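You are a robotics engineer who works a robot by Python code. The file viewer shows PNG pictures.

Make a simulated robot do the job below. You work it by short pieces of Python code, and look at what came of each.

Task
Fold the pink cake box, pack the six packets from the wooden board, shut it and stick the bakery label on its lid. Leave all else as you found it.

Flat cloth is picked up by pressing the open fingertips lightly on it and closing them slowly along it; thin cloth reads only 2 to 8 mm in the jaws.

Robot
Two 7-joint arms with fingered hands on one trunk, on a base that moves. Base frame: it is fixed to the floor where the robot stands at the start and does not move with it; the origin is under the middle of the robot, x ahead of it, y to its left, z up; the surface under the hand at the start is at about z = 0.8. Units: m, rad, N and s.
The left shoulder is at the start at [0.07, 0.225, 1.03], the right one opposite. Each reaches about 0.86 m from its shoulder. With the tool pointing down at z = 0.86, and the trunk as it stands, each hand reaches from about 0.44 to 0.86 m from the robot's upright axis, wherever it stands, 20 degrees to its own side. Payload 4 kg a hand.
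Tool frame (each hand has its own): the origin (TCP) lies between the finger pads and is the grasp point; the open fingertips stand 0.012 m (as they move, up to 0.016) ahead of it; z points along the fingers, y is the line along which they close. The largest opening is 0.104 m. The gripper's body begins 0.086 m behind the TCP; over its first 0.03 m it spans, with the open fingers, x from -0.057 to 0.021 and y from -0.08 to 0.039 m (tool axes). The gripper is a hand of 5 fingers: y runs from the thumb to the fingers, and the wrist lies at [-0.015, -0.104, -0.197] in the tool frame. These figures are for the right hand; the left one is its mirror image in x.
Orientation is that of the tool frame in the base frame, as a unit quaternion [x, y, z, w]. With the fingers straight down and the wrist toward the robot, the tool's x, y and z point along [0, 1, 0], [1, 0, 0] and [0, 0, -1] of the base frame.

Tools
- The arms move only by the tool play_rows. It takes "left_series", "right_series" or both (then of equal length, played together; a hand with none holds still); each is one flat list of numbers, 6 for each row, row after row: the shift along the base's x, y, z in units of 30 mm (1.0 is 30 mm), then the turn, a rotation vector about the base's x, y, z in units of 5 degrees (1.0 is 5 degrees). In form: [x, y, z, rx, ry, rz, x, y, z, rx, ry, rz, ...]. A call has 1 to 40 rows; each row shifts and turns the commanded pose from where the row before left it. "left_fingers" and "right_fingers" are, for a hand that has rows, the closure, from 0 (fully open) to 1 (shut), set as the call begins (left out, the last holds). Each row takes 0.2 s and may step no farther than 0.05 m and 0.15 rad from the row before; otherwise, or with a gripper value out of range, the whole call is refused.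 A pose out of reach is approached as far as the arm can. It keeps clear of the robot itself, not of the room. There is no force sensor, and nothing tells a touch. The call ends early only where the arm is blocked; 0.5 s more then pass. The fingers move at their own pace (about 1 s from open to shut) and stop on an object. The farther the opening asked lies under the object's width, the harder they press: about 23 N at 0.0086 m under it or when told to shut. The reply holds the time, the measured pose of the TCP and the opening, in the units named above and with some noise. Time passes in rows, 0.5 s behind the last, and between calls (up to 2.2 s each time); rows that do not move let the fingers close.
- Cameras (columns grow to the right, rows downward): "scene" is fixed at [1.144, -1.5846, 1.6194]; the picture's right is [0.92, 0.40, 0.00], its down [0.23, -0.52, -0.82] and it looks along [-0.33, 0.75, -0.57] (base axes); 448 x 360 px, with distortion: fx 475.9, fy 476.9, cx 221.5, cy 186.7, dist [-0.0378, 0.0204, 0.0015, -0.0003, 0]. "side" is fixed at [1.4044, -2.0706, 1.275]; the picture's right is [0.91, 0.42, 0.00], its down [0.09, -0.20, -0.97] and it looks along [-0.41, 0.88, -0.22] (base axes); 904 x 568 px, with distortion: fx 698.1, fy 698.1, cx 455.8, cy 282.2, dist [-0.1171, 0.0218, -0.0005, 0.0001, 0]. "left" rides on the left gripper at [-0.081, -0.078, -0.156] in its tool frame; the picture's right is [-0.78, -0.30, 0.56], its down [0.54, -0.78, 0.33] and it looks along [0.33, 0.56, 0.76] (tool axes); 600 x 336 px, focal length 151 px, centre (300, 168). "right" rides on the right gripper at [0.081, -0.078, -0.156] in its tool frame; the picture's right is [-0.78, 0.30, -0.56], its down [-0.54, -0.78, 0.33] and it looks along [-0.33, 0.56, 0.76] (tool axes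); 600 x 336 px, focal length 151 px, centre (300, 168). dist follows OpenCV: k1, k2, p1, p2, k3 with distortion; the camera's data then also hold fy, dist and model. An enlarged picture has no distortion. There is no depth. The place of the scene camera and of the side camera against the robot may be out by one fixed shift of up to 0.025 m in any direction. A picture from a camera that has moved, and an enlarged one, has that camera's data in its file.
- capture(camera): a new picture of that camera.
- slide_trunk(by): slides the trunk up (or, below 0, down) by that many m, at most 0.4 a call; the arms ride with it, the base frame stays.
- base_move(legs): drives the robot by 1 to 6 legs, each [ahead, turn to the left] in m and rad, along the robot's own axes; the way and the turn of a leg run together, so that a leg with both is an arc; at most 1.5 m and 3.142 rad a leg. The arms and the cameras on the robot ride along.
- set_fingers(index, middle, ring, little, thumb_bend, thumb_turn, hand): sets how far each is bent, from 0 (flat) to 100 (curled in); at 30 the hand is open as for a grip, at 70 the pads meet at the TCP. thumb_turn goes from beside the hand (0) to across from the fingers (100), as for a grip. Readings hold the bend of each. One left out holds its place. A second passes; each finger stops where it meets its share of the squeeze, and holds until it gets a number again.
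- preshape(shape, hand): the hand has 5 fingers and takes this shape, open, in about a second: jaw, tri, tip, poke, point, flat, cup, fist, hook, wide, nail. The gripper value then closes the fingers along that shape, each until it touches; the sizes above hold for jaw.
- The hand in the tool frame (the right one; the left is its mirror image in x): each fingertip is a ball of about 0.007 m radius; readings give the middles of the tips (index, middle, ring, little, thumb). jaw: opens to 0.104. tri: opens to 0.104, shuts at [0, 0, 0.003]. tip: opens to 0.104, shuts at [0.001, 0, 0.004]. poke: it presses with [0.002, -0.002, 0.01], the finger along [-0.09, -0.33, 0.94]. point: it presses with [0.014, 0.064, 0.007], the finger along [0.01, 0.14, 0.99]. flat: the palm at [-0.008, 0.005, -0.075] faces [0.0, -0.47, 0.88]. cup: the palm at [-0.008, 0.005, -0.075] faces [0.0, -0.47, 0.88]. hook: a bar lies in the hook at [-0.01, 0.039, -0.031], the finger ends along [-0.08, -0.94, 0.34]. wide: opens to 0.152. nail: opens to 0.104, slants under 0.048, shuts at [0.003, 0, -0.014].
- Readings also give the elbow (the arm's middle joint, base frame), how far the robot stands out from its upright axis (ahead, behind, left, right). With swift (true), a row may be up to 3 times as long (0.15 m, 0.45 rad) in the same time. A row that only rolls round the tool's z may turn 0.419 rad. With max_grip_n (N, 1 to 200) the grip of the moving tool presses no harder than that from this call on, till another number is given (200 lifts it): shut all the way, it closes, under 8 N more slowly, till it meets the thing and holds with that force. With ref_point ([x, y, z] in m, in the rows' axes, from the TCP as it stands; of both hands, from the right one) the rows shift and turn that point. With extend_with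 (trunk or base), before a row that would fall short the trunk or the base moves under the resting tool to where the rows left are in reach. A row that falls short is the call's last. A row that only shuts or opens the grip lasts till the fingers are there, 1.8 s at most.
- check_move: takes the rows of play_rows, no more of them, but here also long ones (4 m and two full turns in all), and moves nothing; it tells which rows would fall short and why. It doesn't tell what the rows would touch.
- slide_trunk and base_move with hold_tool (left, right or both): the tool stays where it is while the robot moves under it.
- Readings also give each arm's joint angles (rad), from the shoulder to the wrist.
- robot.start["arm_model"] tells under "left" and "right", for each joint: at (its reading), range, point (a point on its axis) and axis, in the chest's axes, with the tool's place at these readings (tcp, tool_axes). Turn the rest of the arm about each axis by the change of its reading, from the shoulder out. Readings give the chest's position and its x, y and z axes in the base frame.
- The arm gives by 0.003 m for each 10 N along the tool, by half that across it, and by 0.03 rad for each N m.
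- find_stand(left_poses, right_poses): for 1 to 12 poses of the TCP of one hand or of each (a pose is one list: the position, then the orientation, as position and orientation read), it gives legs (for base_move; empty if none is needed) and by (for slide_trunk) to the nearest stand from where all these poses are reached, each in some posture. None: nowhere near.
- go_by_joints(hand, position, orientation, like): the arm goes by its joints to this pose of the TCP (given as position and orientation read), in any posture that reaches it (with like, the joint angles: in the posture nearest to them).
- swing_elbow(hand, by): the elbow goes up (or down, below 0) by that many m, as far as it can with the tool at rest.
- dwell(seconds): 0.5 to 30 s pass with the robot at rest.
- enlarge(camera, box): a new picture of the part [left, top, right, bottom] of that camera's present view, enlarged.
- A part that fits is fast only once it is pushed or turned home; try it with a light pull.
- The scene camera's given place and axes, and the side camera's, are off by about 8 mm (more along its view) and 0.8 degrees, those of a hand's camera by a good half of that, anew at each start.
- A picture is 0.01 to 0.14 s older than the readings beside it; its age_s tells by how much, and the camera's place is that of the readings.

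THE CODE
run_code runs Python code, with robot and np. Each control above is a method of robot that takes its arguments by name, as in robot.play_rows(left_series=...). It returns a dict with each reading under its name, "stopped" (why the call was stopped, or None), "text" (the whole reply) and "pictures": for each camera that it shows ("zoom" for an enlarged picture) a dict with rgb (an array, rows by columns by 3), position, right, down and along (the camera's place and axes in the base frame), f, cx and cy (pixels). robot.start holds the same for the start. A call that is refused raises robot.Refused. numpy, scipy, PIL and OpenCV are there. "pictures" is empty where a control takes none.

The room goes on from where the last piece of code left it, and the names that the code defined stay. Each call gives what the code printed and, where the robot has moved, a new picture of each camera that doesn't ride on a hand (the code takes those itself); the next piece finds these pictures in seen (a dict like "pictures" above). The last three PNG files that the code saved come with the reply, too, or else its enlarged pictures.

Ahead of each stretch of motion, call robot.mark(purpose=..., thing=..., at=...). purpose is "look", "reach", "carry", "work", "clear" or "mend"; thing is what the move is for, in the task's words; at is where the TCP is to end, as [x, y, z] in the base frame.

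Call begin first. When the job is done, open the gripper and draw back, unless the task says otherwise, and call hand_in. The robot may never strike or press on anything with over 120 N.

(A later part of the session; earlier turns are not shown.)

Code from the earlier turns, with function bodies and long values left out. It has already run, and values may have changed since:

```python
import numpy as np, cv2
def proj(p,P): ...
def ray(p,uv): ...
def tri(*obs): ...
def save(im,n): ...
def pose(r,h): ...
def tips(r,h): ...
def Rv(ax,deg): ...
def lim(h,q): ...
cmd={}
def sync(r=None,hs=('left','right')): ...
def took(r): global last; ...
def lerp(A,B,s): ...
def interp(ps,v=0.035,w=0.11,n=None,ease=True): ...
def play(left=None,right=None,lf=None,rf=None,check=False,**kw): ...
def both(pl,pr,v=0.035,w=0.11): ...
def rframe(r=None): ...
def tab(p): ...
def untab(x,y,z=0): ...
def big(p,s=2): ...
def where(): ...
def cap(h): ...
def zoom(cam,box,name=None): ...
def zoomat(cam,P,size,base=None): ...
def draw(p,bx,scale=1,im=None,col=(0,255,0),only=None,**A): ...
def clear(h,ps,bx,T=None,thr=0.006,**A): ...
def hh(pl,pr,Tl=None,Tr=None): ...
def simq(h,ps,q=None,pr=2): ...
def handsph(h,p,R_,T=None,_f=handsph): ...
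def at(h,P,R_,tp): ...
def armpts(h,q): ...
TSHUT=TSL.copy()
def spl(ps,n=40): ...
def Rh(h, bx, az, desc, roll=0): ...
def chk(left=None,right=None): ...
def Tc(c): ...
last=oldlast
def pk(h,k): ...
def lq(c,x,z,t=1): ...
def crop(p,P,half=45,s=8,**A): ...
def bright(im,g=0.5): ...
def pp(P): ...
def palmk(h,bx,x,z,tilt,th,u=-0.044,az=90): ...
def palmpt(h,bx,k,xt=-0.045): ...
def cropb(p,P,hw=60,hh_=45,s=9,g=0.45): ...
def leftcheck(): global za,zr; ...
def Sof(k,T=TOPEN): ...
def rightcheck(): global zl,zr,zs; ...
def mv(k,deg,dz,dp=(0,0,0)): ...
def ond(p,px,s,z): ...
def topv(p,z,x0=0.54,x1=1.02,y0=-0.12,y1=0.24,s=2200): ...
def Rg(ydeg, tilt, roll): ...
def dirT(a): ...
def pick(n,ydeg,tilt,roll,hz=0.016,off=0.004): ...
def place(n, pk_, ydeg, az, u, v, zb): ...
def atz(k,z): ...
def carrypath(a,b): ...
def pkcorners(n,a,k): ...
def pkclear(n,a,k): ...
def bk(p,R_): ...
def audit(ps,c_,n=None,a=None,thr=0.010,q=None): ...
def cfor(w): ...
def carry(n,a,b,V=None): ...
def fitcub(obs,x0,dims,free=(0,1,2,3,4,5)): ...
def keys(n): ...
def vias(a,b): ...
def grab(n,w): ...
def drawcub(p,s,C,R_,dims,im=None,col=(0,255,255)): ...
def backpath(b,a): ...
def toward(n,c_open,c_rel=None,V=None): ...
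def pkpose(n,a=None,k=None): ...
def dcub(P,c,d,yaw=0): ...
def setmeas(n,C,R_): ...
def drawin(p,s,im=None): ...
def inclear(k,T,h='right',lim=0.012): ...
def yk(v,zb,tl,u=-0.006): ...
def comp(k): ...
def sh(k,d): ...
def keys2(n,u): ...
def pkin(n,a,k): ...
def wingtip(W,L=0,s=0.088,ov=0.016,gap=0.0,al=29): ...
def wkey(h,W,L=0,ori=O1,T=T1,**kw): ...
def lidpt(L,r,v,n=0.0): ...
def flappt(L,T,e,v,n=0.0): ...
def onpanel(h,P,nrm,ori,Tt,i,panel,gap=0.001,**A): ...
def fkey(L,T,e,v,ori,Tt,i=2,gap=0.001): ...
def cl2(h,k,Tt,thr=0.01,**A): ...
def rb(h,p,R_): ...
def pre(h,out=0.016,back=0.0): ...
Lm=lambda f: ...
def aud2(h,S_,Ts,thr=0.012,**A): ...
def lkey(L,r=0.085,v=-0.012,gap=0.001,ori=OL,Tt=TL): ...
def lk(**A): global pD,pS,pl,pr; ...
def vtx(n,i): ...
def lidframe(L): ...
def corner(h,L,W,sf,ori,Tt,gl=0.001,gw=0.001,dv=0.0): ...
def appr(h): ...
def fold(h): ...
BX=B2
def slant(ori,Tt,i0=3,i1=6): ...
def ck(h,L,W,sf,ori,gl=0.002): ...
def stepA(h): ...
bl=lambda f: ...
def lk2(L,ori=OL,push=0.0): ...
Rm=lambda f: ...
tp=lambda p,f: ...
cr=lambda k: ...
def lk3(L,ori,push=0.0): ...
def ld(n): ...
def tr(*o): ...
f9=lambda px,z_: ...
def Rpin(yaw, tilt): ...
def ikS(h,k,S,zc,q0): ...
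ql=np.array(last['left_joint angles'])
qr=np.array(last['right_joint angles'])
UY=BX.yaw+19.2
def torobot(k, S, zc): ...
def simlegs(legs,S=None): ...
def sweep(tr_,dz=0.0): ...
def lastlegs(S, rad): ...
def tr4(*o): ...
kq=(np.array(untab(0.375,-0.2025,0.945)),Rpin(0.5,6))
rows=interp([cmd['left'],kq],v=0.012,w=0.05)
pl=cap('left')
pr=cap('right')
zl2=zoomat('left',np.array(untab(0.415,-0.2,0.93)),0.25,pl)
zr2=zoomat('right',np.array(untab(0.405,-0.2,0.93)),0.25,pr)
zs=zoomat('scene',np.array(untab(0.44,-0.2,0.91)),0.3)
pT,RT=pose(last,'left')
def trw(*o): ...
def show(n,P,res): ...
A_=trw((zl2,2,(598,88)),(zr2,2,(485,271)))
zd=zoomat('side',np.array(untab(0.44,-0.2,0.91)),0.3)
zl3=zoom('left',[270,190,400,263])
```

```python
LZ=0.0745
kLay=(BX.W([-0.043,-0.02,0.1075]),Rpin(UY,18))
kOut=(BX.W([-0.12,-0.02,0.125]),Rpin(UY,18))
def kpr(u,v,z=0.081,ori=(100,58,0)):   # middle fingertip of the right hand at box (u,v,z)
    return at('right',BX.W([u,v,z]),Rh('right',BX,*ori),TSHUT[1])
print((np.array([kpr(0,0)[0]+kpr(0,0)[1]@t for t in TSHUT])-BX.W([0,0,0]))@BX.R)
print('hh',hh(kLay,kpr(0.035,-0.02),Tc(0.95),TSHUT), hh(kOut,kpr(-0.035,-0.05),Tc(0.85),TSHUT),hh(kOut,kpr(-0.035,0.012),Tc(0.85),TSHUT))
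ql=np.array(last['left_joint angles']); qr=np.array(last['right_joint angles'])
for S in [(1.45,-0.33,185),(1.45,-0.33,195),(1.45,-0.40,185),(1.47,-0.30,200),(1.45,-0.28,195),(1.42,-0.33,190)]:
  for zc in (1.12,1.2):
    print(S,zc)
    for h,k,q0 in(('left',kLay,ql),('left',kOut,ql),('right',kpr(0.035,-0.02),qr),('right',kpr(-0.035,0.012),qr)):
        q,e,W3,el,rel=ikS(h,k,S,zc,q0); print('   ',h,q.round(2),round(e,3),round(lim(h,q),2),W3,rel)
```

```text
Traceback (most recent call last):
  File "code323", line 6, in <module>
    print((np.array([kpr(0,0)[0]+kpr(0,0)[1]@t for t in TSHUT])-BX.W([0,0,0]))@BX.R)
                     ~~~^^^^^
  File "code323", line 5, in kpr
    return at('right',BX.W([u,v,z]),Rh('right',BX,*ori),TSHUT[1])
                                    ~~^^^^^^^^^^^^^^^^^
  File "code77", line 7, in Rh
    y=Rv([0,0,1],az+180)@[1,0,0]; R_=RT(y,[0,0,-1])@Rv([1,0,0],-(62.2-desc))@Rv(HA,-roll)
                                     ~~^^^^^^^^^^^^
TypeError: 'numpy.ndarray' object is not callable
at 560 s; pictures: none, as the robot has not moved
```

```python
RTl=RT.copy()
def RT(y,z):
    z=np.array(z,float); z/=np.linalg.norm(z); y=np.array(y,float); y=y-z*(y@z); y/=np.linalg.norm(y); return np.c_[np.cross(y,z),y,z]
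print((np.array([kpr(0,0)[0]+kpr(0,0)[1]@t for t in TSHUT])-BX.W([0,0,0]))@BX.R)
print('hh',hh(kLay,kpr(0.035,-0.02),Tc(0.95),TSHUT), hh(kOut,kpr(-0.035,-0.05),Tc(0.85),TSHUT),hh(kOut,kpr(-0.035,0.012),Tc(0.85),TSHUT))
ql=np.array(last['left_joint angles']); qr=np.array(last['right_joint angles']); print(ql,qr)
for S in [(1.45,-0.33,185),(1.45,-0.33,195),(1.45,-0.40,185),(1.47,-0.30,200),(1.45,-0.28,195),(1.42,-0.33,190)]:
  for zc in (1.12,1.2):
    print(S,zc)
    for h_,k,q0 in(('left',kLay,ql),('left',kOut,ql),('right',kpr(0.035,-0.02),qr),('right',kpr(-0.035,0.012),qr)):
        q,e,W3,el,rel=ikS(h_,k,S,zc,q0); print('   ',h_,q.round(2),round(e,3),round(lim(h_,q),2),W3,rel)
```

```text
[[-0.0193  0.0042  0.079 ]
 [ 0.      0.      0.081 ]
 [ 0.0149 -0.0014  0.0831]
 [ 0.0297 -0.0046  0.0956]
 [-0.0116  0.0003  0.083 ]]
hh (36, 'f1tip', 'f0') (41, 'f0tip', 'f0') (35, 'f1tip', 'th')
[ 0.26   0.312 -0.773  1.817 -2.086 -0.443  2.382] [ 1.433  1.206 -1.253  2.145  1.688 -1.045 -0.084]
(1.45, -0.33, 185) 1.12
    left [ 0.29  0.21 -0.99  1.85 -1.42 -0.71  1.56] 0.0 0.61 [ 1.3  -0.62  0.81] [ 0.53 -0.07  0.91]
    left [ 0.08  0.27 -0.97  2.11 -1.44 -0.7   1.41] 0.0 0.4 [ 1.37 -0.64  0.8 ] [ 0.46 -0.04  0.93]
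    right [ 1.14  0.63 -1.07  1.55  1.42 -1.1  -0.31] 0.0 0.91 [1.09 0.05 1.01] [ 0.6  -0.09  0.88]
    right [ 1.16  0.63 -1.17  1.78  1.29 -1.06 -0.03] 0.0 0.74 [1.09 0.04 1.02] [ 0.54 -0.04  0.88]
(1.45, -0.33, 185) 1.2
    left [ 0.37  0.26 -1.19  1.63 -1.6  -0.89  1.91] 0.0 0.67 [ 1.28 -0.64  0.9 ] [ 0.53 -0.07  0.91]
    left [ 0.19  0.37 -1.18  1.89 -1.64 -0.9   1.78] 0.0 0.62 [ 1.34 -0.67  0.89] [ 0.46 -0.04  0.93]
    right [ 0.99  0.6  -1.06  1.48  1.35 -0.99 -0.4 ] 0.0 1.0 [1.11 0.04 1.05] [ 0.6  -0.09  0.88]
    right [ 0.99  0.6  -1.17  1.71  1.18 -0.96 -0.11] 0.0 0.8 [1.11 0.04 1.05] [ 0.54 -0.04  0.88]
(1.45, -0.33, 195) 1.12
    left [ 0.39  0.09 -1.12  1.73 -1.41 -0.66  1.62] 0.0 0.5 [ 1.31 -0.61  0.82] [ 0.51 -0.16  0.91]
    left [ 0.14  0.16 -1.05  2.01 -1.41 -0.59  1.41] 0.0 0.51 [ 1.39 -0.61  0.8 ] [ 0.45 -0.12  0.93]
    right [ 1.07  0.92 -1.03  1.73  1.45 -1.04 -0.23] 0.0 0.79 [1.07 0.06 1.03] [ 0.57 -0.19  0.88]
    right [ 1.1   0.9  -1.12  1.94  1.28 -1.02  0.07] 0.0 0.57 [1.07 0.06 1.03] [ 0.52 -0.13  0.88]
(1.45, -0.33, 195) 1.2
    left [ 0.47  0.13 -1.32  1.5  -1.6  -0.85  1.98] 0.0 0.53 [ 1.3  -0.63  0.91] [ 0.51 -0.16  0.91]
    left [ 0.29  0.26 -1.28  1.79 -1.63 -0.83  1.82] 0.0 0.66 [ 1.36 -0.65  0.89] [ 0.45 -0.12  0.93]
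    right [ 0.9   0.88 -1.02  1.66  1.37 -0.91 -0.31] 0.0 0.85 [1.09 0.06 1.07] [ 0.57 -0.19  0.88]
    right [ 0.91  0.86 -1.12  1.87  1.16 -0.9   0.  ] 0.0 0.64 [1.08 0.05 1.07] [ 0.52 -0.13  0.88]
(1.45, -0.4, 185) 1.12
    left [ 0.39  0.06 -1.13  1.7  -1.42 -0.84  1.55] 0.0 0.46 [ 1.27 -0.64  0.82] [ 0.53 -0.14  0.91]
    left [ 0.2   0.12 -1.14  1.96 -1.46 -0.84  1.38] 0.0 0.52 [ 1.33 -0.66  0.8 ] [ 0.45 -0.11  0.93]
    right [ 1.09  0.78 -1.    1.57  1.53 -1.12 -0.45] 0.0 0.89 [1.12 0.02 1.02] [ 0.59 -0.16  0.88]
    right [ 1.1   0.8  -1.1   1.83  1.4  -1.05 -0.17] 0.0 0.68 [1.12 0.02 1.02] [ 0.53 -0.11  0.88]
(1.45, -0.4, 185) 1.2
    left [ 0.42  0.08 -1.27  1.48 -1.59 -0.96  1.87] 0.0 0.48 [ 1.26 -0.65  0.9 ] [ 0.53 -0.14  0.91]
    left [ 0.24  0.18 -1.26  1.75 -1.63 -0.96  1.71] 0.0 0.58 [ 1.32 -0.68  0.88] [ 0.45 -0.11  0.93]
    right [ 0.94  0.74 -0.99  1.51  1.46 -1.02 -0.55] 0.0 0.99 [1.13 0.01 1.06] [ 0.59 -0.16  0.88]
    right [ 0.93  0.77 -1.1   1.76  1.3  -0.95 -0.26] 0.0 0.75 [1.14 0.02 1.06] [ 0.53 -0.11  0.88]
(1.47, -0.3, 200) 1.12
    left [ 0.47  0.08 -1.14  1.64 -1.42 -0.59  1.72] 0.0 0.48 [ 1.34 -0.6   0.83] [ 0.53 -0.18  0.91]
    left [-0.21 -0.26 -0.6   1.95 -1.84  0.13  1.53] 0.0 0.14 [ 1.5  -0.43  0.81] [ 0.46 -0.14  0.93]
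    right [ 1.06  0.96 -1.02  1.7   1.43 -1.02 -0.19] 0.0 0.81 [1.07 0.07 1.03] [ 0.58 -0.22  0.88]
    right [ 1.09  0.93 -1.11  1.91  1.26 -1.01  0.1 ] 0.0 0.6 [1.06 0.06 1.03] [ 0.54 -0.15  0.88]
(1.47, -0.3, 200) 1.2
    left [ 0.55  0.1  -1.37  1.42 -1.6  -0.8   2.09] 0.0 0.5 [ 1.32 -0.61  0.92] [ 0.53 -0.18  0.91]
    left [ 0.37  0.25 -1.3   1.73 -1.61 -0.76  1.91] 0.0 0.66 [ 1.39 -0.64  0.9 ] [ 0.46 -0.14  0.93]
    right [ 0.9   0.92 -1.01  1.64  1.36 -0.89 -0.27] 0.0 0.88 [1.08 0.06 1.07] [ 0.58 -0.22  0.88]
    right [ 0.91  0.89 -1.11  1.84  1.14 -0.88  0.04] 0.0 0.67 [1.07 0.06 1.07] [ 0.54 -0.15  0.88]
(1.45, -0.28, 195) 1.12
    left [ 0.33  0.19 -1.01  1.81 -1.42 -0.56  1.64] 0.0 0.59 [ 1.34 -0.59  0.81] [ 0.53 -0.11  0.91]
    left [-0.3  -0.19 -0.51  2.09 -1.83  0.14  1.55] 0.0 0.21 [ 1.5  -0.42  0.81] [ 0.46 -0.08  0.93]
    right [ 1.11  0.8  -1.07  1.69  1.36 -1.04 -0.13] 0.0 0.82 [1.05 0.08 1.02] [ 0.58 -0.14  0.88]
    right [ 1.14  0.76 -1.17  1.88  1.2  -1.04  0.16] 0.0 0.63 [1.04 0.06 1.02] [ 0.54 -0.08  0.88]
(1.45, -0.28, 195) 1.2
    left [ 0.46  0.25 -1.28  1.58 -1.61 -0.81  2.03] 0.0 0.66 [ 1.31 -0.62  0.91] [ 0.53 -0.11  0.91]
    left [ 0.28  0.39 -1.23  1.86 -1.63 -0.79  1.89] 0.0 0.65 [ 1.38 -0.64  0.9 ] [ 0.46 -0.08  0.93]
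    right [ 0.95  0.76 -1.07  1.62  1.27 -0.93 -0.21] 0.0 0.89 [1.07 0.07 1.06] [ 0.58 -0.14  0.88]
    right [ 0.96  0.73 -1.16  1.81  1.07 -0.93  0.09] 0.0 0.7 [1.06 0.06 1.06] [ 0.54 -0.08  0.88]
(1.42, -0.33, 190) 1.12
    left [ 0.27  0.17 -1.07  1.87 -1.44 -0.7   1.54] 0.0 0.58 [ 1.3  -0.62  0.81] [ 0.5  -0.11  0.91]
    left [ 0.07  0.26 -1.07  2.13 -1.46 -0.69  1.4 ] 0.0 0.39 [ 1.37 -0.64  0.8 ] [ 0.42 -0.08  0.93]
    right [ 1.1   0.83 -1.07  1.77  1.4  -1.05 -0.17] 0.0 0.74 [1.06 0.07 1.02] [ 0.56 -0.14  0.88]
    right [ 1.13  0.8  -1.17  1.98  1.24 -1.04  0.12] 0.0 0.54 [1.05 0.06 1.02] [ 0.5  -0.08  0.88]
(1.42, -0.33, 190) 1.2
    left [ 0.36  0.23 -1.26  1.65 -1.62 -0.88  1.89] 0.0 0.63 [ 1.28 -0.64  0.9 ] [ 0.5  -0.11  0.91]
    left [ 0.19  0.34 -1.26  1.9  -1.67 -0.9   1.77] 0.0 0.61 [ 1.34 -0.67  0.89] [ 0.42 -0.08  0.93]
    right [ 0.93  0.8  -1.07  1.71  1.31 -0.93 -0.25] 0.0 0.81 [1.08 0.07 1.06] [ 0.56 -0.14  0.88]
    right [ 0.93  0.77 -1.17  1.91  1.1  -0.93  0.05] 0.0 0.61 [1.07 0.06 1.06] [ 0.5  -0.08  0.88]
at 560 s; pictures: none, as the robot has not moved
```

```python
def sweep2(tr_,dz=0.0):
    o,Q=rframe(); P=[];r=[]
    for h in('left','right'):
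        a_,b_=armpts(h,np.array(last[h+'_joint angles'])); c_,d_,_=handsph(h,*pose(last,h)); P+=[a_,c_]; r+=[b_,d_]
    p,R_=pose(last,'left'); P+=[p+np.array([[0.036,-0.03,0.101],[-0.042,-0.018,0.101]])@R_.T]; r+=[np.full(2,0.005)]
    P=(np.vstack(P)-o)@Q+[0,0,dz]; r=np.concatenate(r); res={}
    obs={'stand':((0.47,-0.73,0.8),(0.64,-0.30,1.08)),'table':((0.39,-0.94,0.7),(1.068,0.31,0.88)),'wall':((0.3,0.31,0),(3,1,3)),'far table':((1.9,-1.6,0),(2.6,0.3,0.95)),'over far table':((1.9,-1.6,0),(2.6,0.3,1.3)),'barrel table':((-2.1,-0.38,0),(-0.75,0.35,1.3))}
    for x,y,h in tr_:
        W_=np.c_[x+P[:,0]*np.cos(h)-P[:,1]*np.sin(h),y+P[:,0]*np.sin(h)+P[:,1]*np.cos(h),P[:,2]]
        for n,(lo,hi) in obs.items():
            d=(np.linalg.norm(np.maximum(np.maximum(np.array(lo)-W_,W_-np.array(hi)),0),axis=1)-r).min(); res[n]=min(res.get(n,9),round(float(d),3))
        for n,c_ in (('leg far',(1.04,-0.91)),('leg near',(0.42,-0.91))): res[n]=min(res.get(n,9),round(float(np.hypot(x-c_[0],y-c_[1])-0.27-0.03),3))
    return res
legs=[[-0.14,-0.6],[0.12,-1.498],[0.40,0],[0.707,1.571],[0.70,0],[0.707,1.571]]
t_=simlegs(legs); print(sweep2(t_,0.08)); print(sweep2(t_[:80],0.08))
print(last['right_elbow'],[ (k,last[k]) for k in last if 'stands' in k])
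pl=cap('left'); z_=zoom('left',[340,150,520,251]); save(big(z_,2),'zl')
```

```text
-> -0.249 -0.491 355.8
  -> -0.175 -0.571 270.0
  -> -0.175 -0.971 270.0
  -> 0.275 -1.421 360.0
  -> 0.975 -1.421 360.0
  -> 1.425 -0.971 90.0
{'stand': -0.005, 'table': -0.008, 'wall': 0.465, 'far table': 0.099, 'over far table': -0.055, 'barrel table': 0.326, 'leg far': 0.09, 'leg near': 0.211}
{'stand': -0.005, 'table': 0.099, 'wall': 0.465, 'far table': 1.419, 'over far table': 1.418, 'barrel table': 0.326, 'leg far': 0.942, 'leg near': 0.385}
[0.0405, -0.8773, 1.1088] [('stands out', [0.576, 0.27, 0.386, 0.599])]
at 560 s; pictures: zl.png
```

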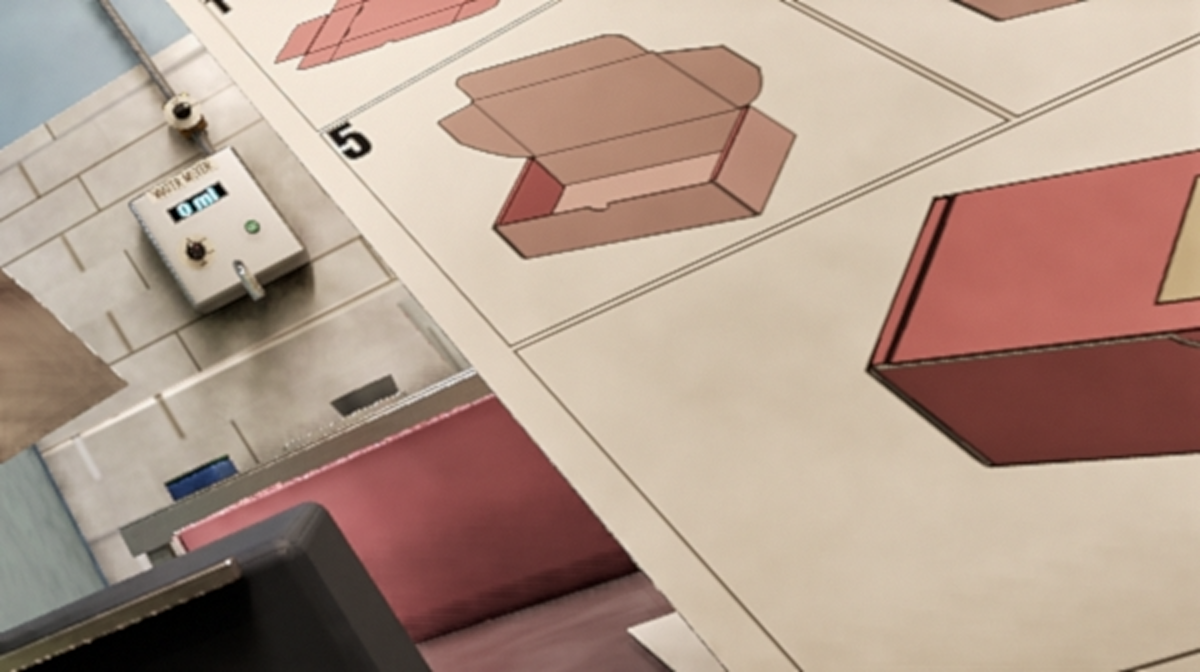

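```python
S2=(1.47,-0.31,187.0); ZC2=1.25
for h_,k,q0 in(('left',kLay,ql),('left',kOut,ql),('right',kpr(0.035,-0.02),qr),('right',kpr(-0.035,0.012),qr),('right',kpr(0.04,0.012),qr)):
    q,e,W3,el,rel=ikS(h_,k,S2,ZC2,q0); print('   ',h_,q.round(2),round(e,3),round(lim(h_,q),2),W3,rel)
legs=[[-0.16,-0.5],[0.10,-1.598],[0.41,0],[0.707,1.571],[0.77,0],[0.707,1.571]]
t_=simlegs(legs); res=sweep2(t_,0.13); print(res)
```

```text
left [ 0.46  0.25 -1.31  1.4  -1.66 -0.96  2.15] 0.0 0.65 [ 1.29 -0.62  0.96] [ 0.55 -0.07  0.91]
    left [ 0.29  0.38 -1.27  1.69 -1.7  -0.97  2.01] 0.0 0.78 [ 1.35 -0.66  0.95] [ 0.48 -0.04  0.93]
    right [ 0.92  0.53 -1.03  1.33  1.31 -0.93 -0.5 ] 0.0 0.93 [1.12 0.03 1.08] [ 0.61 -0.09  0.88]
    right [ 0.9   0.54 -1.15  1.56  1.14 -0.89 -0.19] 0.0 0.94 [1.12 0.03 1.08] [ 0.56 -0.04  0.88]
    right [ 0.95  0.43 -1.04  1.24  1.29 -0.93 -0.5 ] 0.0 0.84 [ 1.1  -0.    1.08] [ 0.63 -0.06  0.88]
  -> -0.267 -0.503 1.5
  -> -0.203 -0.566 270.0
  -> -0.203 -0.976 270.0
  -> 0.247 -1.426 360.0
  -> 1.017 -1.426 360.0
  -> 1.467 -0.976 90.0
{'stand': -0.001, 'table': 0.053, 'wall': 0.464, 'far table': 0.102, 'over far table': -0.055, 'barrel table': 0.31, 'leg far': 0.132, 'leg near': 0.216}
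at 560 s; pictures: none, as the robot has not moved
```

```python
robot.mark(purpose="carry",thing="bakery label",at=[float(x) for x in kLay[0]])
zlA=zoom('left',[230,160,410,261])
r=took(robot.slide_trunk(by=0.13)); sync()
r=took(robot.base_move(legs=legs)); sync(); print(where(), last['chest position'], last['left_fingertips'])
zlB=zoom('left',[230,160,410,261])
save(np.vstack([zlA['rgb'],zlB['rgb']]),'zl')
pl=cap('left'); pr=cap('right'); save(np.vstack([pl['rgb'],pr['rgb']]),'h')
```

```text
(array([ 1.4776, -0.9385]), np.float64(85.51616329475462)) [1.0868, -1.3722, 1.2494] [[-0.0057, 0.0066, 0.004], [0.0094, 0.0062, 0.004], [0.027, 0.0059, -0.0016], [0.0437, 0.0035, -0.0122], [0.0004, -0.0054, 0.003]]
at 582 s; pictures: scene, side, zl.png, h.png
```

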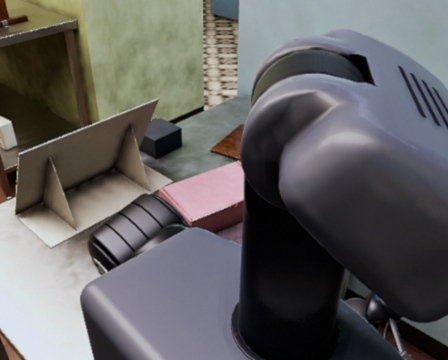

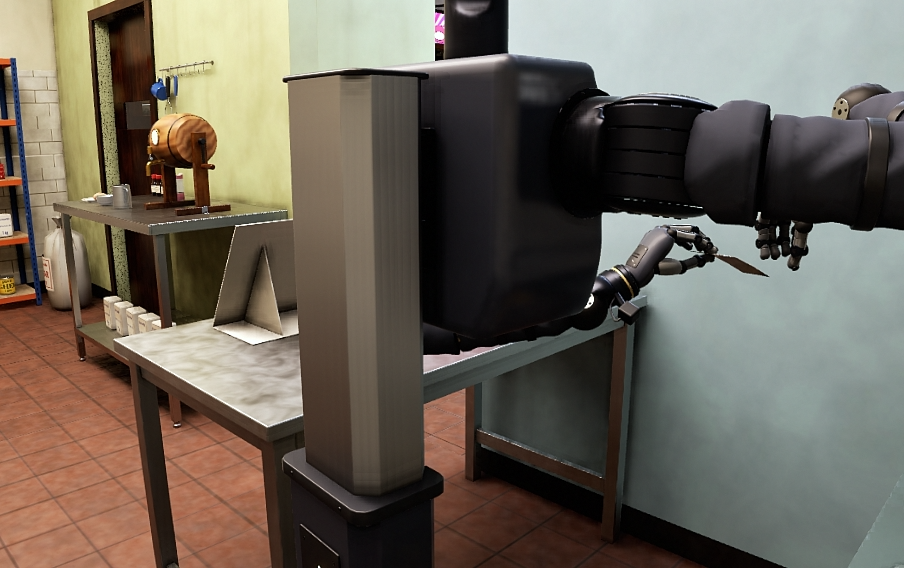

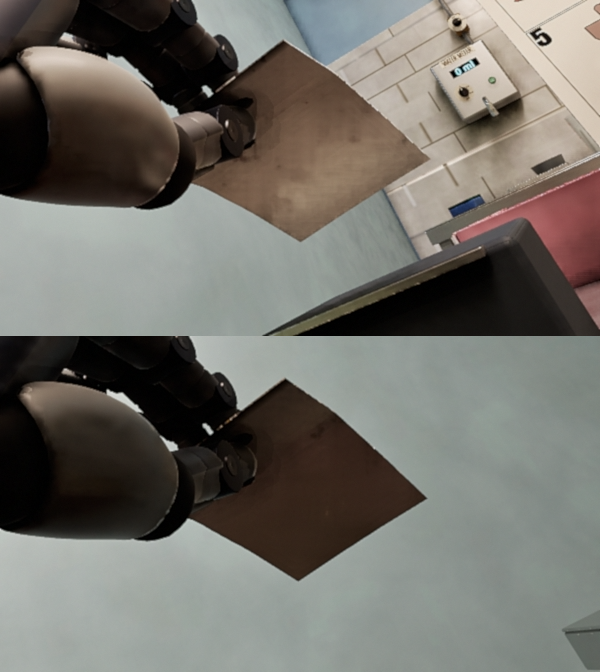

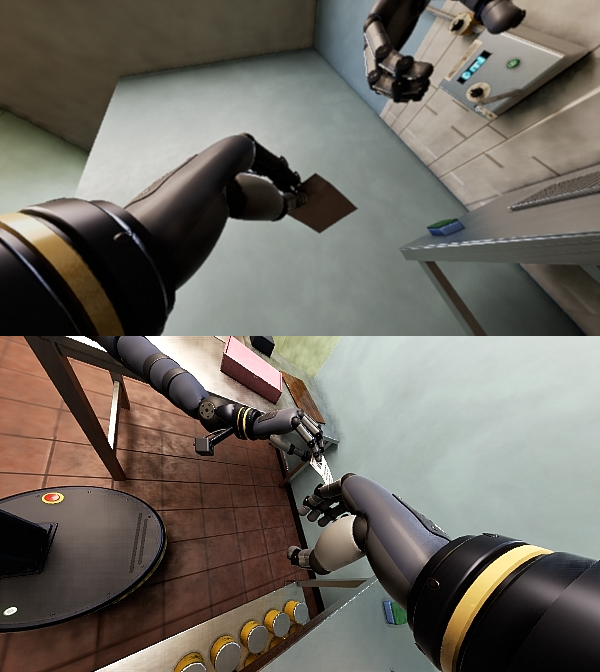

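```python
for S in [(1.47,-0.31,187),(1.47,-0.36,183),(1.47,-0.38,180),(1.47,-0.40,178)]:
    lg=lastlegs(S,0.05); print(S,np.round(lg,3).tolist()); t_=simlegs(lg); print(sweep2(t_,0))
    for h_,k,q0 in(('left',kLay,ql),('left',kOut,ql),('right',kpr(0.04,0.012),qr),('right',kpr(-0.035,0.012),qr)):
        q,e,W3,el,rel=ikS(h_,k,S,ZC2,q0); print('   ',h_,q.round(2),round(e,3),round(lim(h_,q),2),W3,rel)
```

```text
(1.47, -0.31, 187) [[0.576, 0.0], [0.089, 1.771], [-0.003, 0.0]]
  -> 1.523 -0.364 85.5
  -> 1.467 -0.31 187.0
  -> 1.47 -0.31 187.0
{'stand': 0.166, 'table': 0.059, 'wall': 0.003, 'far table': 0.194, 'over far table': -0.055, 'barrel table': 1.556, 'leg far': 0.139, 'leg near': 0.759}
    left [ 0.46  0.25 -1.31  1.4  -1.66 -0.96  2.15] 0.0 0.65 [ 1.29 -0.62  0.96] [ 0.55 -0.07  0.91]
    left [ 0.29  0.38 -1.27  1.69 -1.7  -0.97  2.01] 0.0 0.78 [ 1.35 -0.66  0.95] [ 0.48 -0.04  0.93]
    right [ 0.95  0.43 -1.04  1.24  1.29 -0.93 -0.5 ] 0.0 0.84 [ 1.1  -0.    1.08] [ 0.63 -0.06  0.88]
    right [ 0.9   0.54 -1.15  1.56  1.14 -0.89 -0.19] 0.0 0.94 [1.12 0.03 1.08] [ 0.56 -0.04  0.88]
(1.47, -0.36, 183) [[0.526, 0.0], [0.085, 1.701], [-0.004, 0.0]]
  -> 1.519 -0.414 85.5
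  -> 1.466 -0.36 183.0
  -> 1.47 -0.36 183.0
{'stand': 0.165, 'table': 0.056, 'wall': 0.054, 'far table': 0.197, 'over far table': -0.055, 'barrel table': 1.555, 'leg far': 0.139, 'leg near': 0.759}
    left [ 0.44  0.18 -1.29  1.36 -1.65 -1.01  2.08] 0.0 0.58 [ 1.27 -0.64  0.96] [ 0.55 -0.08  0.91]
    left [ 0.27  0.29 -1.27  1.65 -1.69 -1.02  1.93] 0.0 0.7 [ 1.32 -0.67  0.94] [ 0.48 -0.06  0.93]
    right [ 0.95  0.43 -1.01  1.2   1.35 -0.97 -0.63] 0.0 0.83 [ 1.13 -0.03  1.08] [ 0.63 -0.07  0.88]
    right [ 0.89  0.56 -1.12  1.55  1.22 -0.91 -0.33] 0.0 0.96 [1.15 0.01 1.08] [ 0.56 -0.05  0.88]
(1.47, -0.38, 180) [[0.506, 0.0], [0.082, 1.649], [-0.003, 0.0]]
  -> 1.517 -0.434 85.5
  -> 1.467 -0.38 180.0
  -> 1.47 -0.38 180.0
{'stand': 0.167, 'table': 0.055, 'wall': 0.073, 'far table': 0.198, 'over far table': -0.055, 'barrel table': 1.557, 'leg far': 0.139, 'leg near': 0.759}
    left [ 0.43  0.17 -1.27  1.36 -1.64 -1.04  2.05] 0.0 0.57 [ 1.26 -0.64  0.95] [ 0.56 -0.07  0.91]
    left [ 0.25  0.27 -1.25  1.64 -1.69 -1.05  1.9 ] 0.0 0.68 [ 1.31 -0.68  0.94] [ 0.48 -0.05  0.93]
    right [ 0.96  0.38 -1.    1.14  1.37 -1.   -0.7 ] 0.0 0.78 [ 1.14 -0.05  1.08] [ 0.63 -0.06  0.88]
    right [ 0.9   0.52 -1.11  1.51  1.26 -0.93 -0.41] 0.0 0.92 [ 1.16 -0.01  1.07] [ 0.56 -0.04  0.88]
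(1.47, -0.4, 178) [[0.486, 0.0], [0.081, 1.614], [-0.002, 0.0]]
  -> 1.516 -0.454 85.5
  -> 1.468 -0.4 178.0
  -> 1.47 -0.4 178.0
{'stand': 0.169, 'table': 0.054, 'wall': 0.093, 'far table': 0.199, 'over far table': -0.055, 'barrel table': 1.559, 'leg far': 0.139, 'leg near': 0.759}
    left [ 0.42  0.14 -1.26  1.34 -1.64 -1.06  2.03] 0.0 0.54 [ 1.25 -0.65  0.95] [ 0.56 -0.07  0.91]
    left [ 0.25  0.24 -1.24  1.62 -1.69 -1.08  1.87] 0.0 0.64 [ 1.3  -0.68  0.94] [ 0.48 -0.06  0.93]
    right [ 0.97  0.36 -0.99  1.1   1.39 -1.02 -0.76] 0.0 0.76 [ 1.15 -0.06  1.08] [ 0.64 -0.06  0.88]
    right [ 0.9   0.51 -1.1   1.48  1.3  -0.95 -0.47] 0.0 0.91 [ 1.18 -0.02  1.07] [ 0.56 -0.04  0.88]
at 582 s; pictures: none, as the robot has not moved
```

```python
lg=[[0.492,0.0],[0.09,1.68]]
t_=simlegs(lg); print(sweep2(t_,0))
r=took(robot.base_move(legs=lg)); sync(); print(where(), last['chest position'], last['left_fingertips'])
for h_ in('left','right'): print(h_,BX.loc(cmd[h_][0]))
pl=cap('left'); pr=cap('right'); save(np.vstack([pl['rgb'],pr['rgb']]),'h')
zr2=zoomat('right',BX.W([0,0,0.0745]),0.5,pr); save(draw(zr2,BX,2),'zr')
zl2=zoomat('left',BX.W([0,0,0.0745]),0.5,pl); save(draw(zl2,BX,2),'zl')
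```

```text
-> 1.516 -0.448 85.5
  -> 1.461 -0.39 181.8
{'stand': 0.16, 'table': 0.054, 'wall': 0.084, 'far table': 0.199, 'over far table': -0.055, 'barrel table': 1.55, 'leg far': 0.139, 'leg near': 0.759}
(array([ 1.462 , -0.3857]), np.float64(178.48501447593878)) [1.2538, -0.845, 1.2478] [[-0.0057, 0.0066, 0.004], [0.0094, 0.0062, 0.004], [0.027, 0.0059, -0.0016], [0.0437, 0.0035, -0.0122], [0.0004, -0.0054, 0.003]]
left [-0.0498  0.0197  0.2736]
right [-0.1148 -0.1587  0.3045]
at 589 s; pictures: scene, side, h.png, zr.png, zl.png
```

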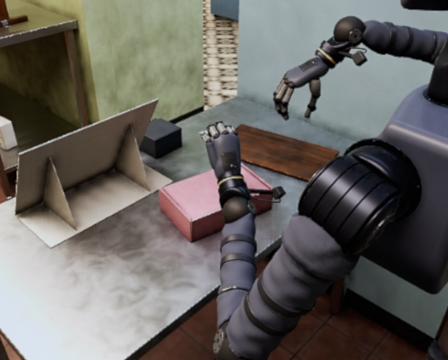

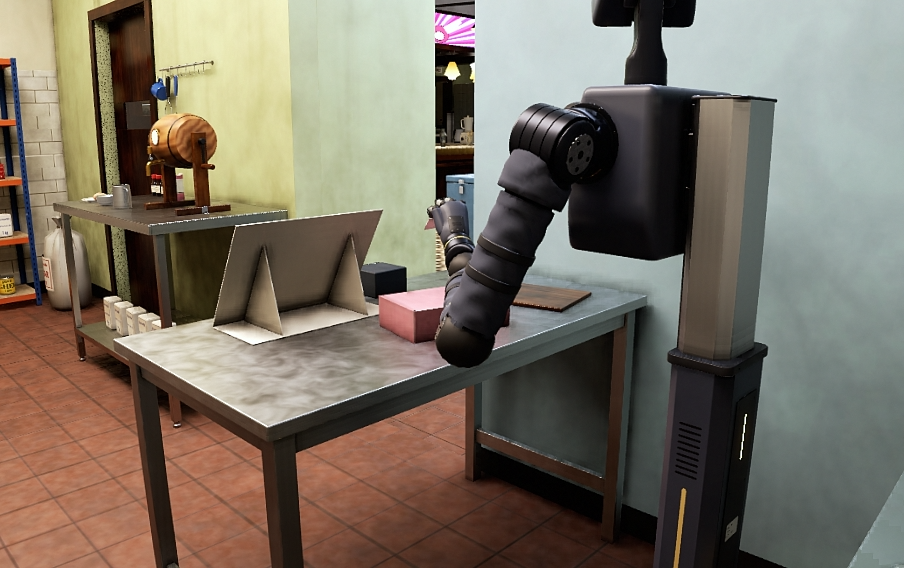

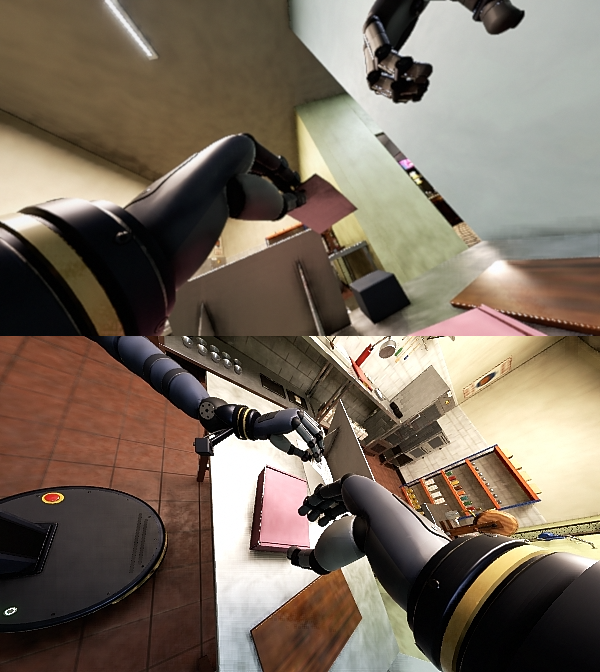

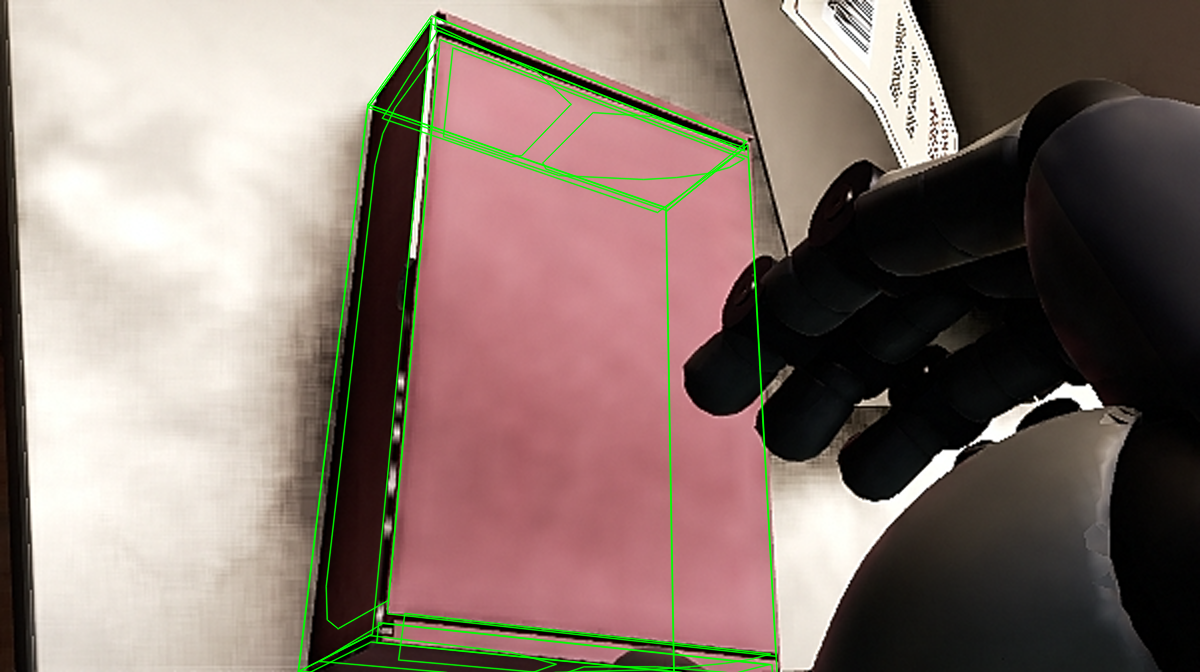

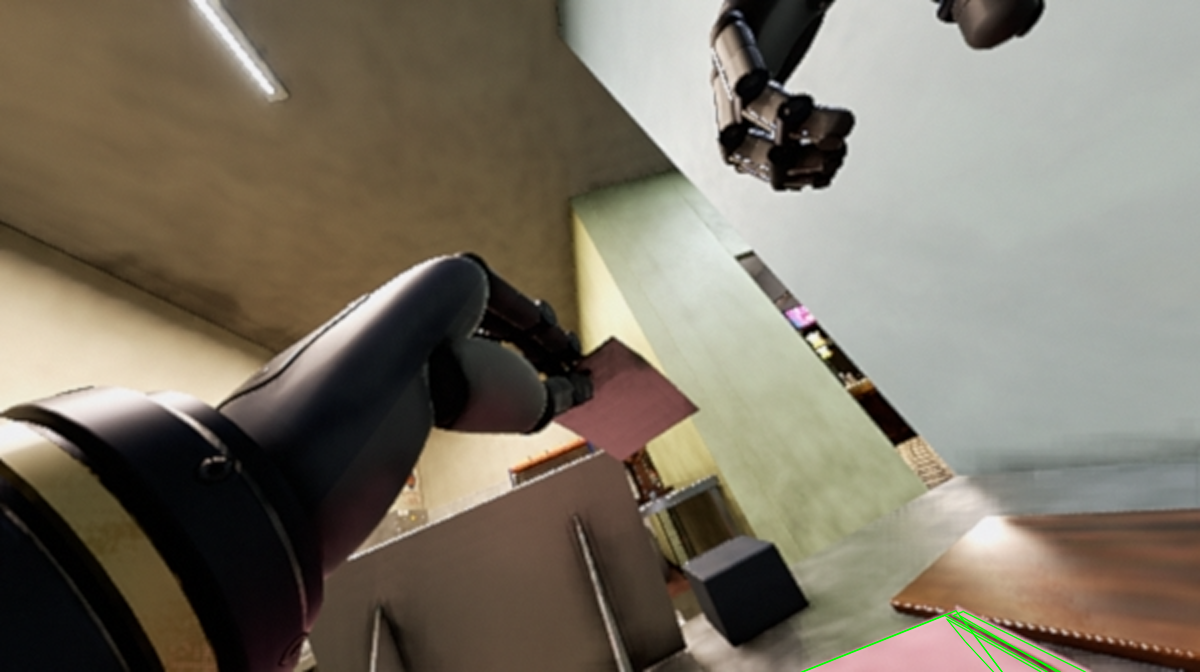

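```python
pT,RL=pose(last,'left'); Lm=pT+RL@[0,-0.01,0.05]
zl2=zoomat('left',Lm,0.22,pl); zr2=zoomat('right',Lm,0.25,pr); zs=zoomat('scene',Lm,0.25); zd=zoomat('side',Lm,0.25)
save(big(zl2,2),'zl'); save(big(zr2,2),'zr'); save(np.hstack([cv2.resize(zs['rgb'],(710,568)),zd['rgb']]),'zs')
```

```text
Traceback (most recent call last):
  File "code330", line 3, in <module>
    save(big(zl2,2),'zl'); save(big(zr2,2),'zr'); save(np.hstack([cv2.resize(zs['rgb'],(710,568)),zd['rgb']]),'zs')
                                                       ~~~~~~~~~^^^^^^^^^^^^^^^^^^^^^^^^^^^^^^^^^^^^^^^^^^^^^
ValueError: all the input array dimensions except for the concatenation axis must match exactly, but along dimension 0, the array at index 0 has size 568 and the array at index 1 has size 571
at 589 s; pictures: zl.png, zr.png
```

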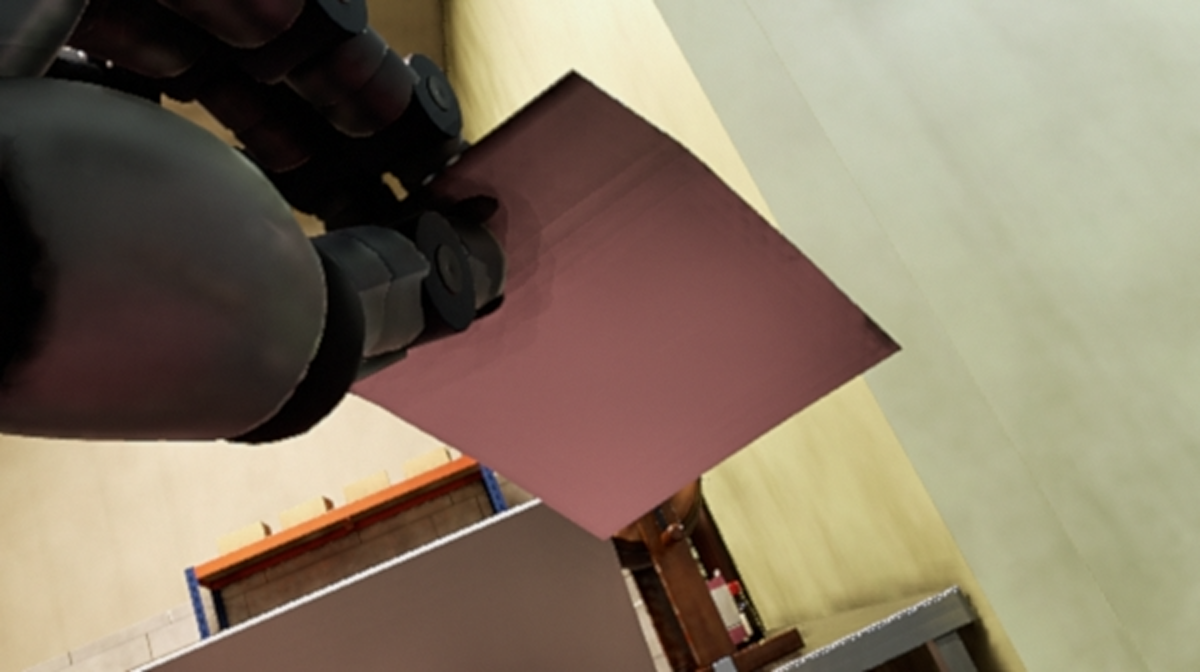

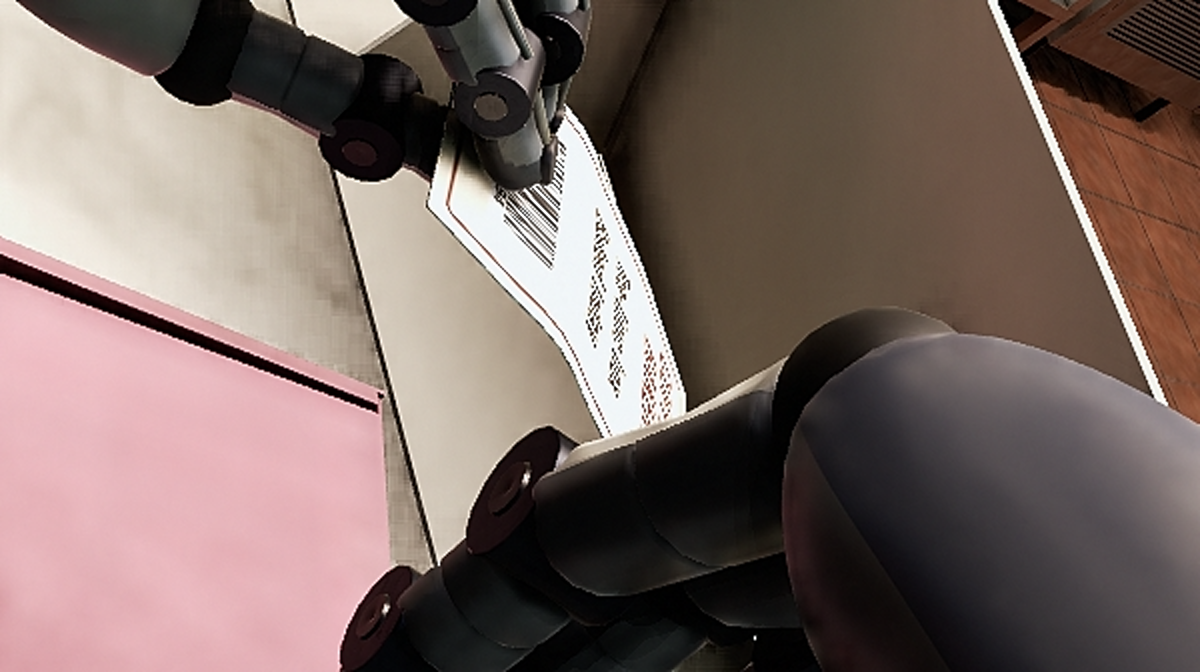

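```python
def tl(P): return ((P-pT)@RL).round(4)
Pn,e=trw((zl2,2,(573,69)),(zr2,2,(426,205))); print('near-',tl(Pn),e)
Pb,e=trw((zl2,2,(680,143)),(zr2,2,(556,342))); print('bend-',tl(Pb),e)
Pf,e=trw((zl2,2,(603,541)),(zr2,2,(686,398))); print('far+',tl(Pf),e)
o_,d_=ray(zl2,(np.array([902,349.])-0.5)/2); ts=np.linspace(0.2,0.35,1501); C=o_+ts[:,None]*d_
i=np.argmin((np.linalg.norm(C-Pf,axis=1)-0.077)**2+(np.linalg.norm(C-Pb,axis=1)-0.0773)**2); Pg=C[i]; print('far-',tl(Pg),np.linalg.norm(Pg-Pf),np.linalg.norm(Pg-Pb))
LT=np.array([tl(Pn),tl(Pb),tl(Pg),tl(Pf)])
def Rlay(tilt,roll,dy=0): return Rpin(UY+dy,tilt)@Rv([0,0,1],roll)
for tilt,roll,dy in [(18,0,0),(18,6,0),(18,8,0),(18,8,2),(14,8,0)]:
    print(tilt,roll,dy,(LT@Rlay(tilt,roll,dy).T@BX.R).round(4).tolist())
```

```text
near- [-0.035   0.0065 -0.0096] [0.001 0.001]
bend- [-0.0353  0.0046  0.0268] [0.0006 0.0006]
far+ [ 0.0382 -0.0321  0.1012] [0.0004 0.0004]
far- [-0.0394 -0.0253  0.0982] 0.07792128454403838 0.07750423002604716
18 0 0 [[-0.0071, -0.035, 0.0091], [0.0269, -0.0353, -0.0039], [0.0856, -0.0394, -0.0544], [0.0863, 0.0382, -0.0618]]
18 6 0 [[-0.0083, -0.0355, 0.0056], [0.0258, -0.0356, -0.0074], [0.0843, -0.0365, -0.0582], [0.0876, 0.0413, -0.0578]]
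18 8 0 [[-0.0086, -0.0356, 0.0045], [0.0254, -0.0356, -0.0086], [0.084, -0.0355, -0.0594], [0.0881, 0.0423, -0.0564]]
18 8 2 [[-0.0074, -0.0358, 0.0045], [0.0266, -0.0347, -0.0086], [0.0851, -0.0325, -0.0594], [0.0865, 0.0453, -0.0564]]
14 8 0 [[-0.0089, -0.0356, 0.0038], [0.0259, -0.0356, -0.0068], [0.0879, -0.0355, -0.0534], [0.0918, 0.0423, -0.0502]]
at 589 s; pictures: none, as the robot has not moved
```

```python
RL_=Rlay(18,6,1); VT=-0.0215
kH=(BX.W([-0.026,VT,0.145]),RL_); kT=(BX.W([-0.026,VT,0.1325]),RL_); kM=(BX.W([-0.0345,VT,0.1195]),RL_); kLay=(BX.W([-0.0395,VT,0.108]),RL_)
RP=BX.R@Rv([0,1,0],6.5)@BX.R.T@Rh('right',BX,100,58,0)
def kpr(u,v,z=0.081): return at('right',BX.W([u,v,z]),RP,TSHUT[1])
k_=kpr(0,0); print((np.array([k_[0]+k_[1]@t for t in TSHUT])-BX.W([0,0,0]))@BX.R)
kRH=kpr(0.046,-0.03,0.15)
pL=spl([cmd['left'],(BX.W([-0.035,-0.005,0.21]),lerp(cmd['left'],kH,0.6)[1]),kH],12)
pR=spl([cmd['right'],(kpr(0.0,-0.11,0.24)[0],lerp(cmd['right'],kRH,0.6)[1]),kRH],12)
rl,rr=both(pL,pR,v=0.03,w=0.09); print(len(rl),chk(rl,rr))
TL=np.array(last['left_fingertips'])*[-1,1,1]
print([hh(a,b,TL,TSHUT) for a,b in zip(rl,rr)])
print(hh(kLay,kpr(0.04,-0.02),TL,TSHUT))
for k in(kH,kT,kLay): print(clear('left',k,BX,TL,0.015))
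simq('left',rl+[kT,kLay],pr=4); simq('right',rr+[kpr(0.04,-0.02)],pr=4)
```

```text
[[-0.0194  0.0042  0.0812]
 [ 0.      0.      0.081 ]
 [ 0.015  -0.0014  0.0814]
 [ 0.0311 -0.0046  0.0921]
 [-0.0113  0.0003  0.0843]]
10 every row is in reach
[(136, 'f0', 'f1'), (121, 'f0', 'f1'), (106, 'f0tip', 'f1'), (93, 'f0tip', 'f1'), (81, 'f0tip', 'f0tip'), (67, 'f0tip', 'f0tip'), (52, 'f0tip', 'f0tip'), (39, 'f0tip', 'f0tip'), (33, 'f0tip', 'f0tip'), (33, 'f0tip', 'f0tip')]
(42, 'f1tip', 'f0')
{}
{}
{}
0 [ 0.43  0.43 -1.01  1.82 -1.76 -0.65  2.17] 0.0 0.7 elb [0.2073 0.3462 0.9726] wr [0.3779 0.0872 0.9886] 0.426
4 [ 0.47  0.34 -1.16  1.71 -1.57 -0.83  1.9 ] 0.0 0.74 elb [0.221  0.3172 0.9686] wr [0.3647 0.042  0.9589] 0.452
8 [ 0.44  0.21 -1.2   1.52 -1.57 -0.94  1.83] 0.0 0.62 elb [0.2163 0.2772 0.956 ] wr [0.3575 0.0035 0.916 ] 0.492
11 [ 0.43  0.2  -1.27  1.4  -1.63 -1.02  1.94] 0.0 0.6 elb [0.2104 0.2711 0.9521] wr [0.3436 0.0018 0.8733] 0.515
0 [ 1.34  1.15 -1.15  2.08  1.67 -1.1  -0.11] 0.0 0.43 elb [ 0.2195 -0.5184  1.2211] wr [ 0.4189 -0.2906  1.2913] 0.358
4 [ 1.15  0.81 -1.    1.62  1.63 -1.21 -0.41] 0.0 0.8 elb [ 0.2938 -0.4516  1.1602] wr [ 0.5368 -0.273   1.2346] 0.47
8 [ 1.07  0.49 -0.96  1.23  1.52 -1.22 -0.64] 0.0 0.79 elb [ 0.338  -0.3653  1.115 ] wr [ 0.6085 -0.2176  1.1543] 0.547
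10 [ 0.96  0.39 -0.93  1.09  1.45 -1.13 -0.76] 0.0 0.79 elb [ 0.3316 -0.3344  1.0783] wr [ 0.6107 -0.198   1.0747] 0.569
at 589 s; pictures: scene, side
```

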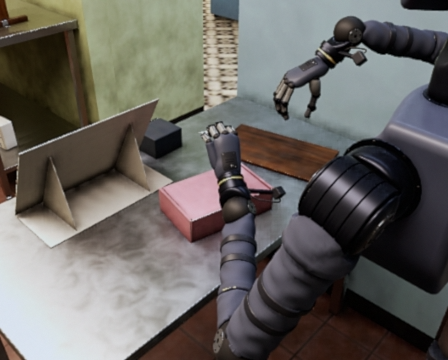

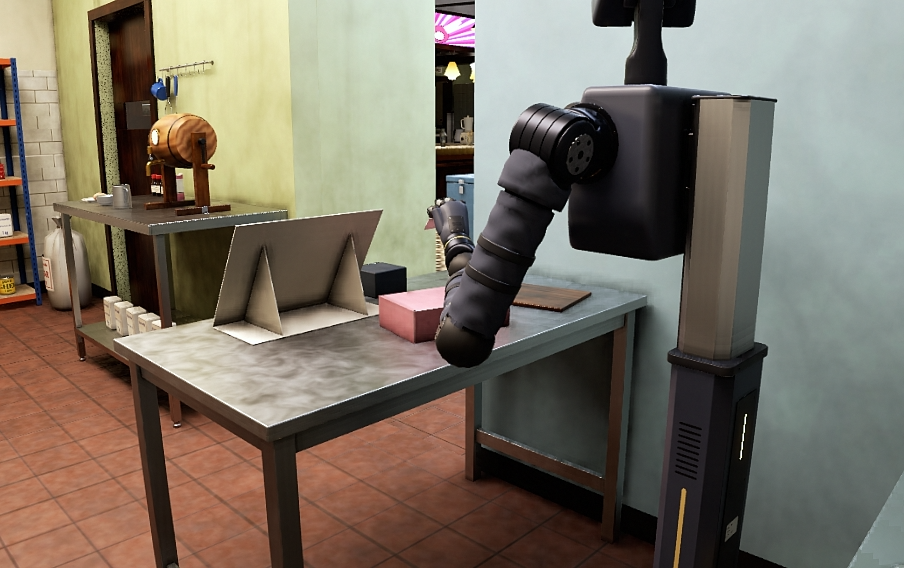

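```python
robot.mark(purpose="carry",thing="bakery label",at=[float(x) for x in kLay[0]])
play(left=rl,right=rr,rf=1.0)
print(BX.loc(pose(last,'left')[0]), BX.loc(tips(last,'right')))
def lab(p,s,im,uc=0.002,vc=-0.02,z=0.0745,col=(0,255,0)):
    q=np.array([BX.W([uc+a*0.058,vc+b*0.0387,z]) for a,b in((-1,-1),(1,-1),(1,1),(-1,1))])
    cv2.polylines(im,[((proj(p,q)*s+(s-1)/2)*16).round().astype(np.int32)],True,col,1,cv2.LINE_AA,4); return im
def views(zc=0.09,size=0.25,ov=True):
    global zl2,zr2,zs,zd
    Lm=BX.W([0,-0.02,zc]); zl2=zoomat('left',Lm,size); zr2=zoomat('right',Lm,size); zs=zoomat('scene',Lm,0.35); zd=zoomat('side',Lm,0.35)
    f=(lambda p,s:lab(p,s,big(p,s).copy())) if ov else big
    save(f(zl2,2),'zl'); save(f(zr2,2),'zr'); a=big(zs,2); b=zd['rgb']; H=max(len(a),len(b))
    save(np.hstack([np.pad(a,((0,H-len(a)),(0,0),(0,0))),np.pad(b,((0,H-len(b)),(0,0),(0,0)))]),'zs')
views()
```

```text
left pos [ 0.7484 -0.5824  0.9452] err mm [ 1.1 -1.5 -1.3] rot [ 0.2 -0.2 -0.3] w 0.0001 q [ 0.11 -0.03 -0.72  1.49 -2.14 -0.55  2.01] elb [ 1.0684 -0.9907  0.9247]
right pos [ 0.702  -0.542   0.9577] err mm [ 0.3 -0.9  2.5] rot [-0.2 -0.  -0. ] w 0.0001 q [ 1.25  0.53 -1.32  1.18  1.8  -1.02 -0.68] elb [ 1.0582 -0.3709  1.1623]
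[-0.0277 -0.0208  0.1437] [[ 0.0291 -0.0282  0.1536]
 [ 0.0439 -0.0299  0.1516]
 [ 0.0618 -0.0317  0.1522]
 [ 0.0767 -0.033   0.1637]
 [ 0.0354 -0.0349  0.1531]]
at 592 s; pictures: scene, side, zl.png, zr.png, zs.png
```

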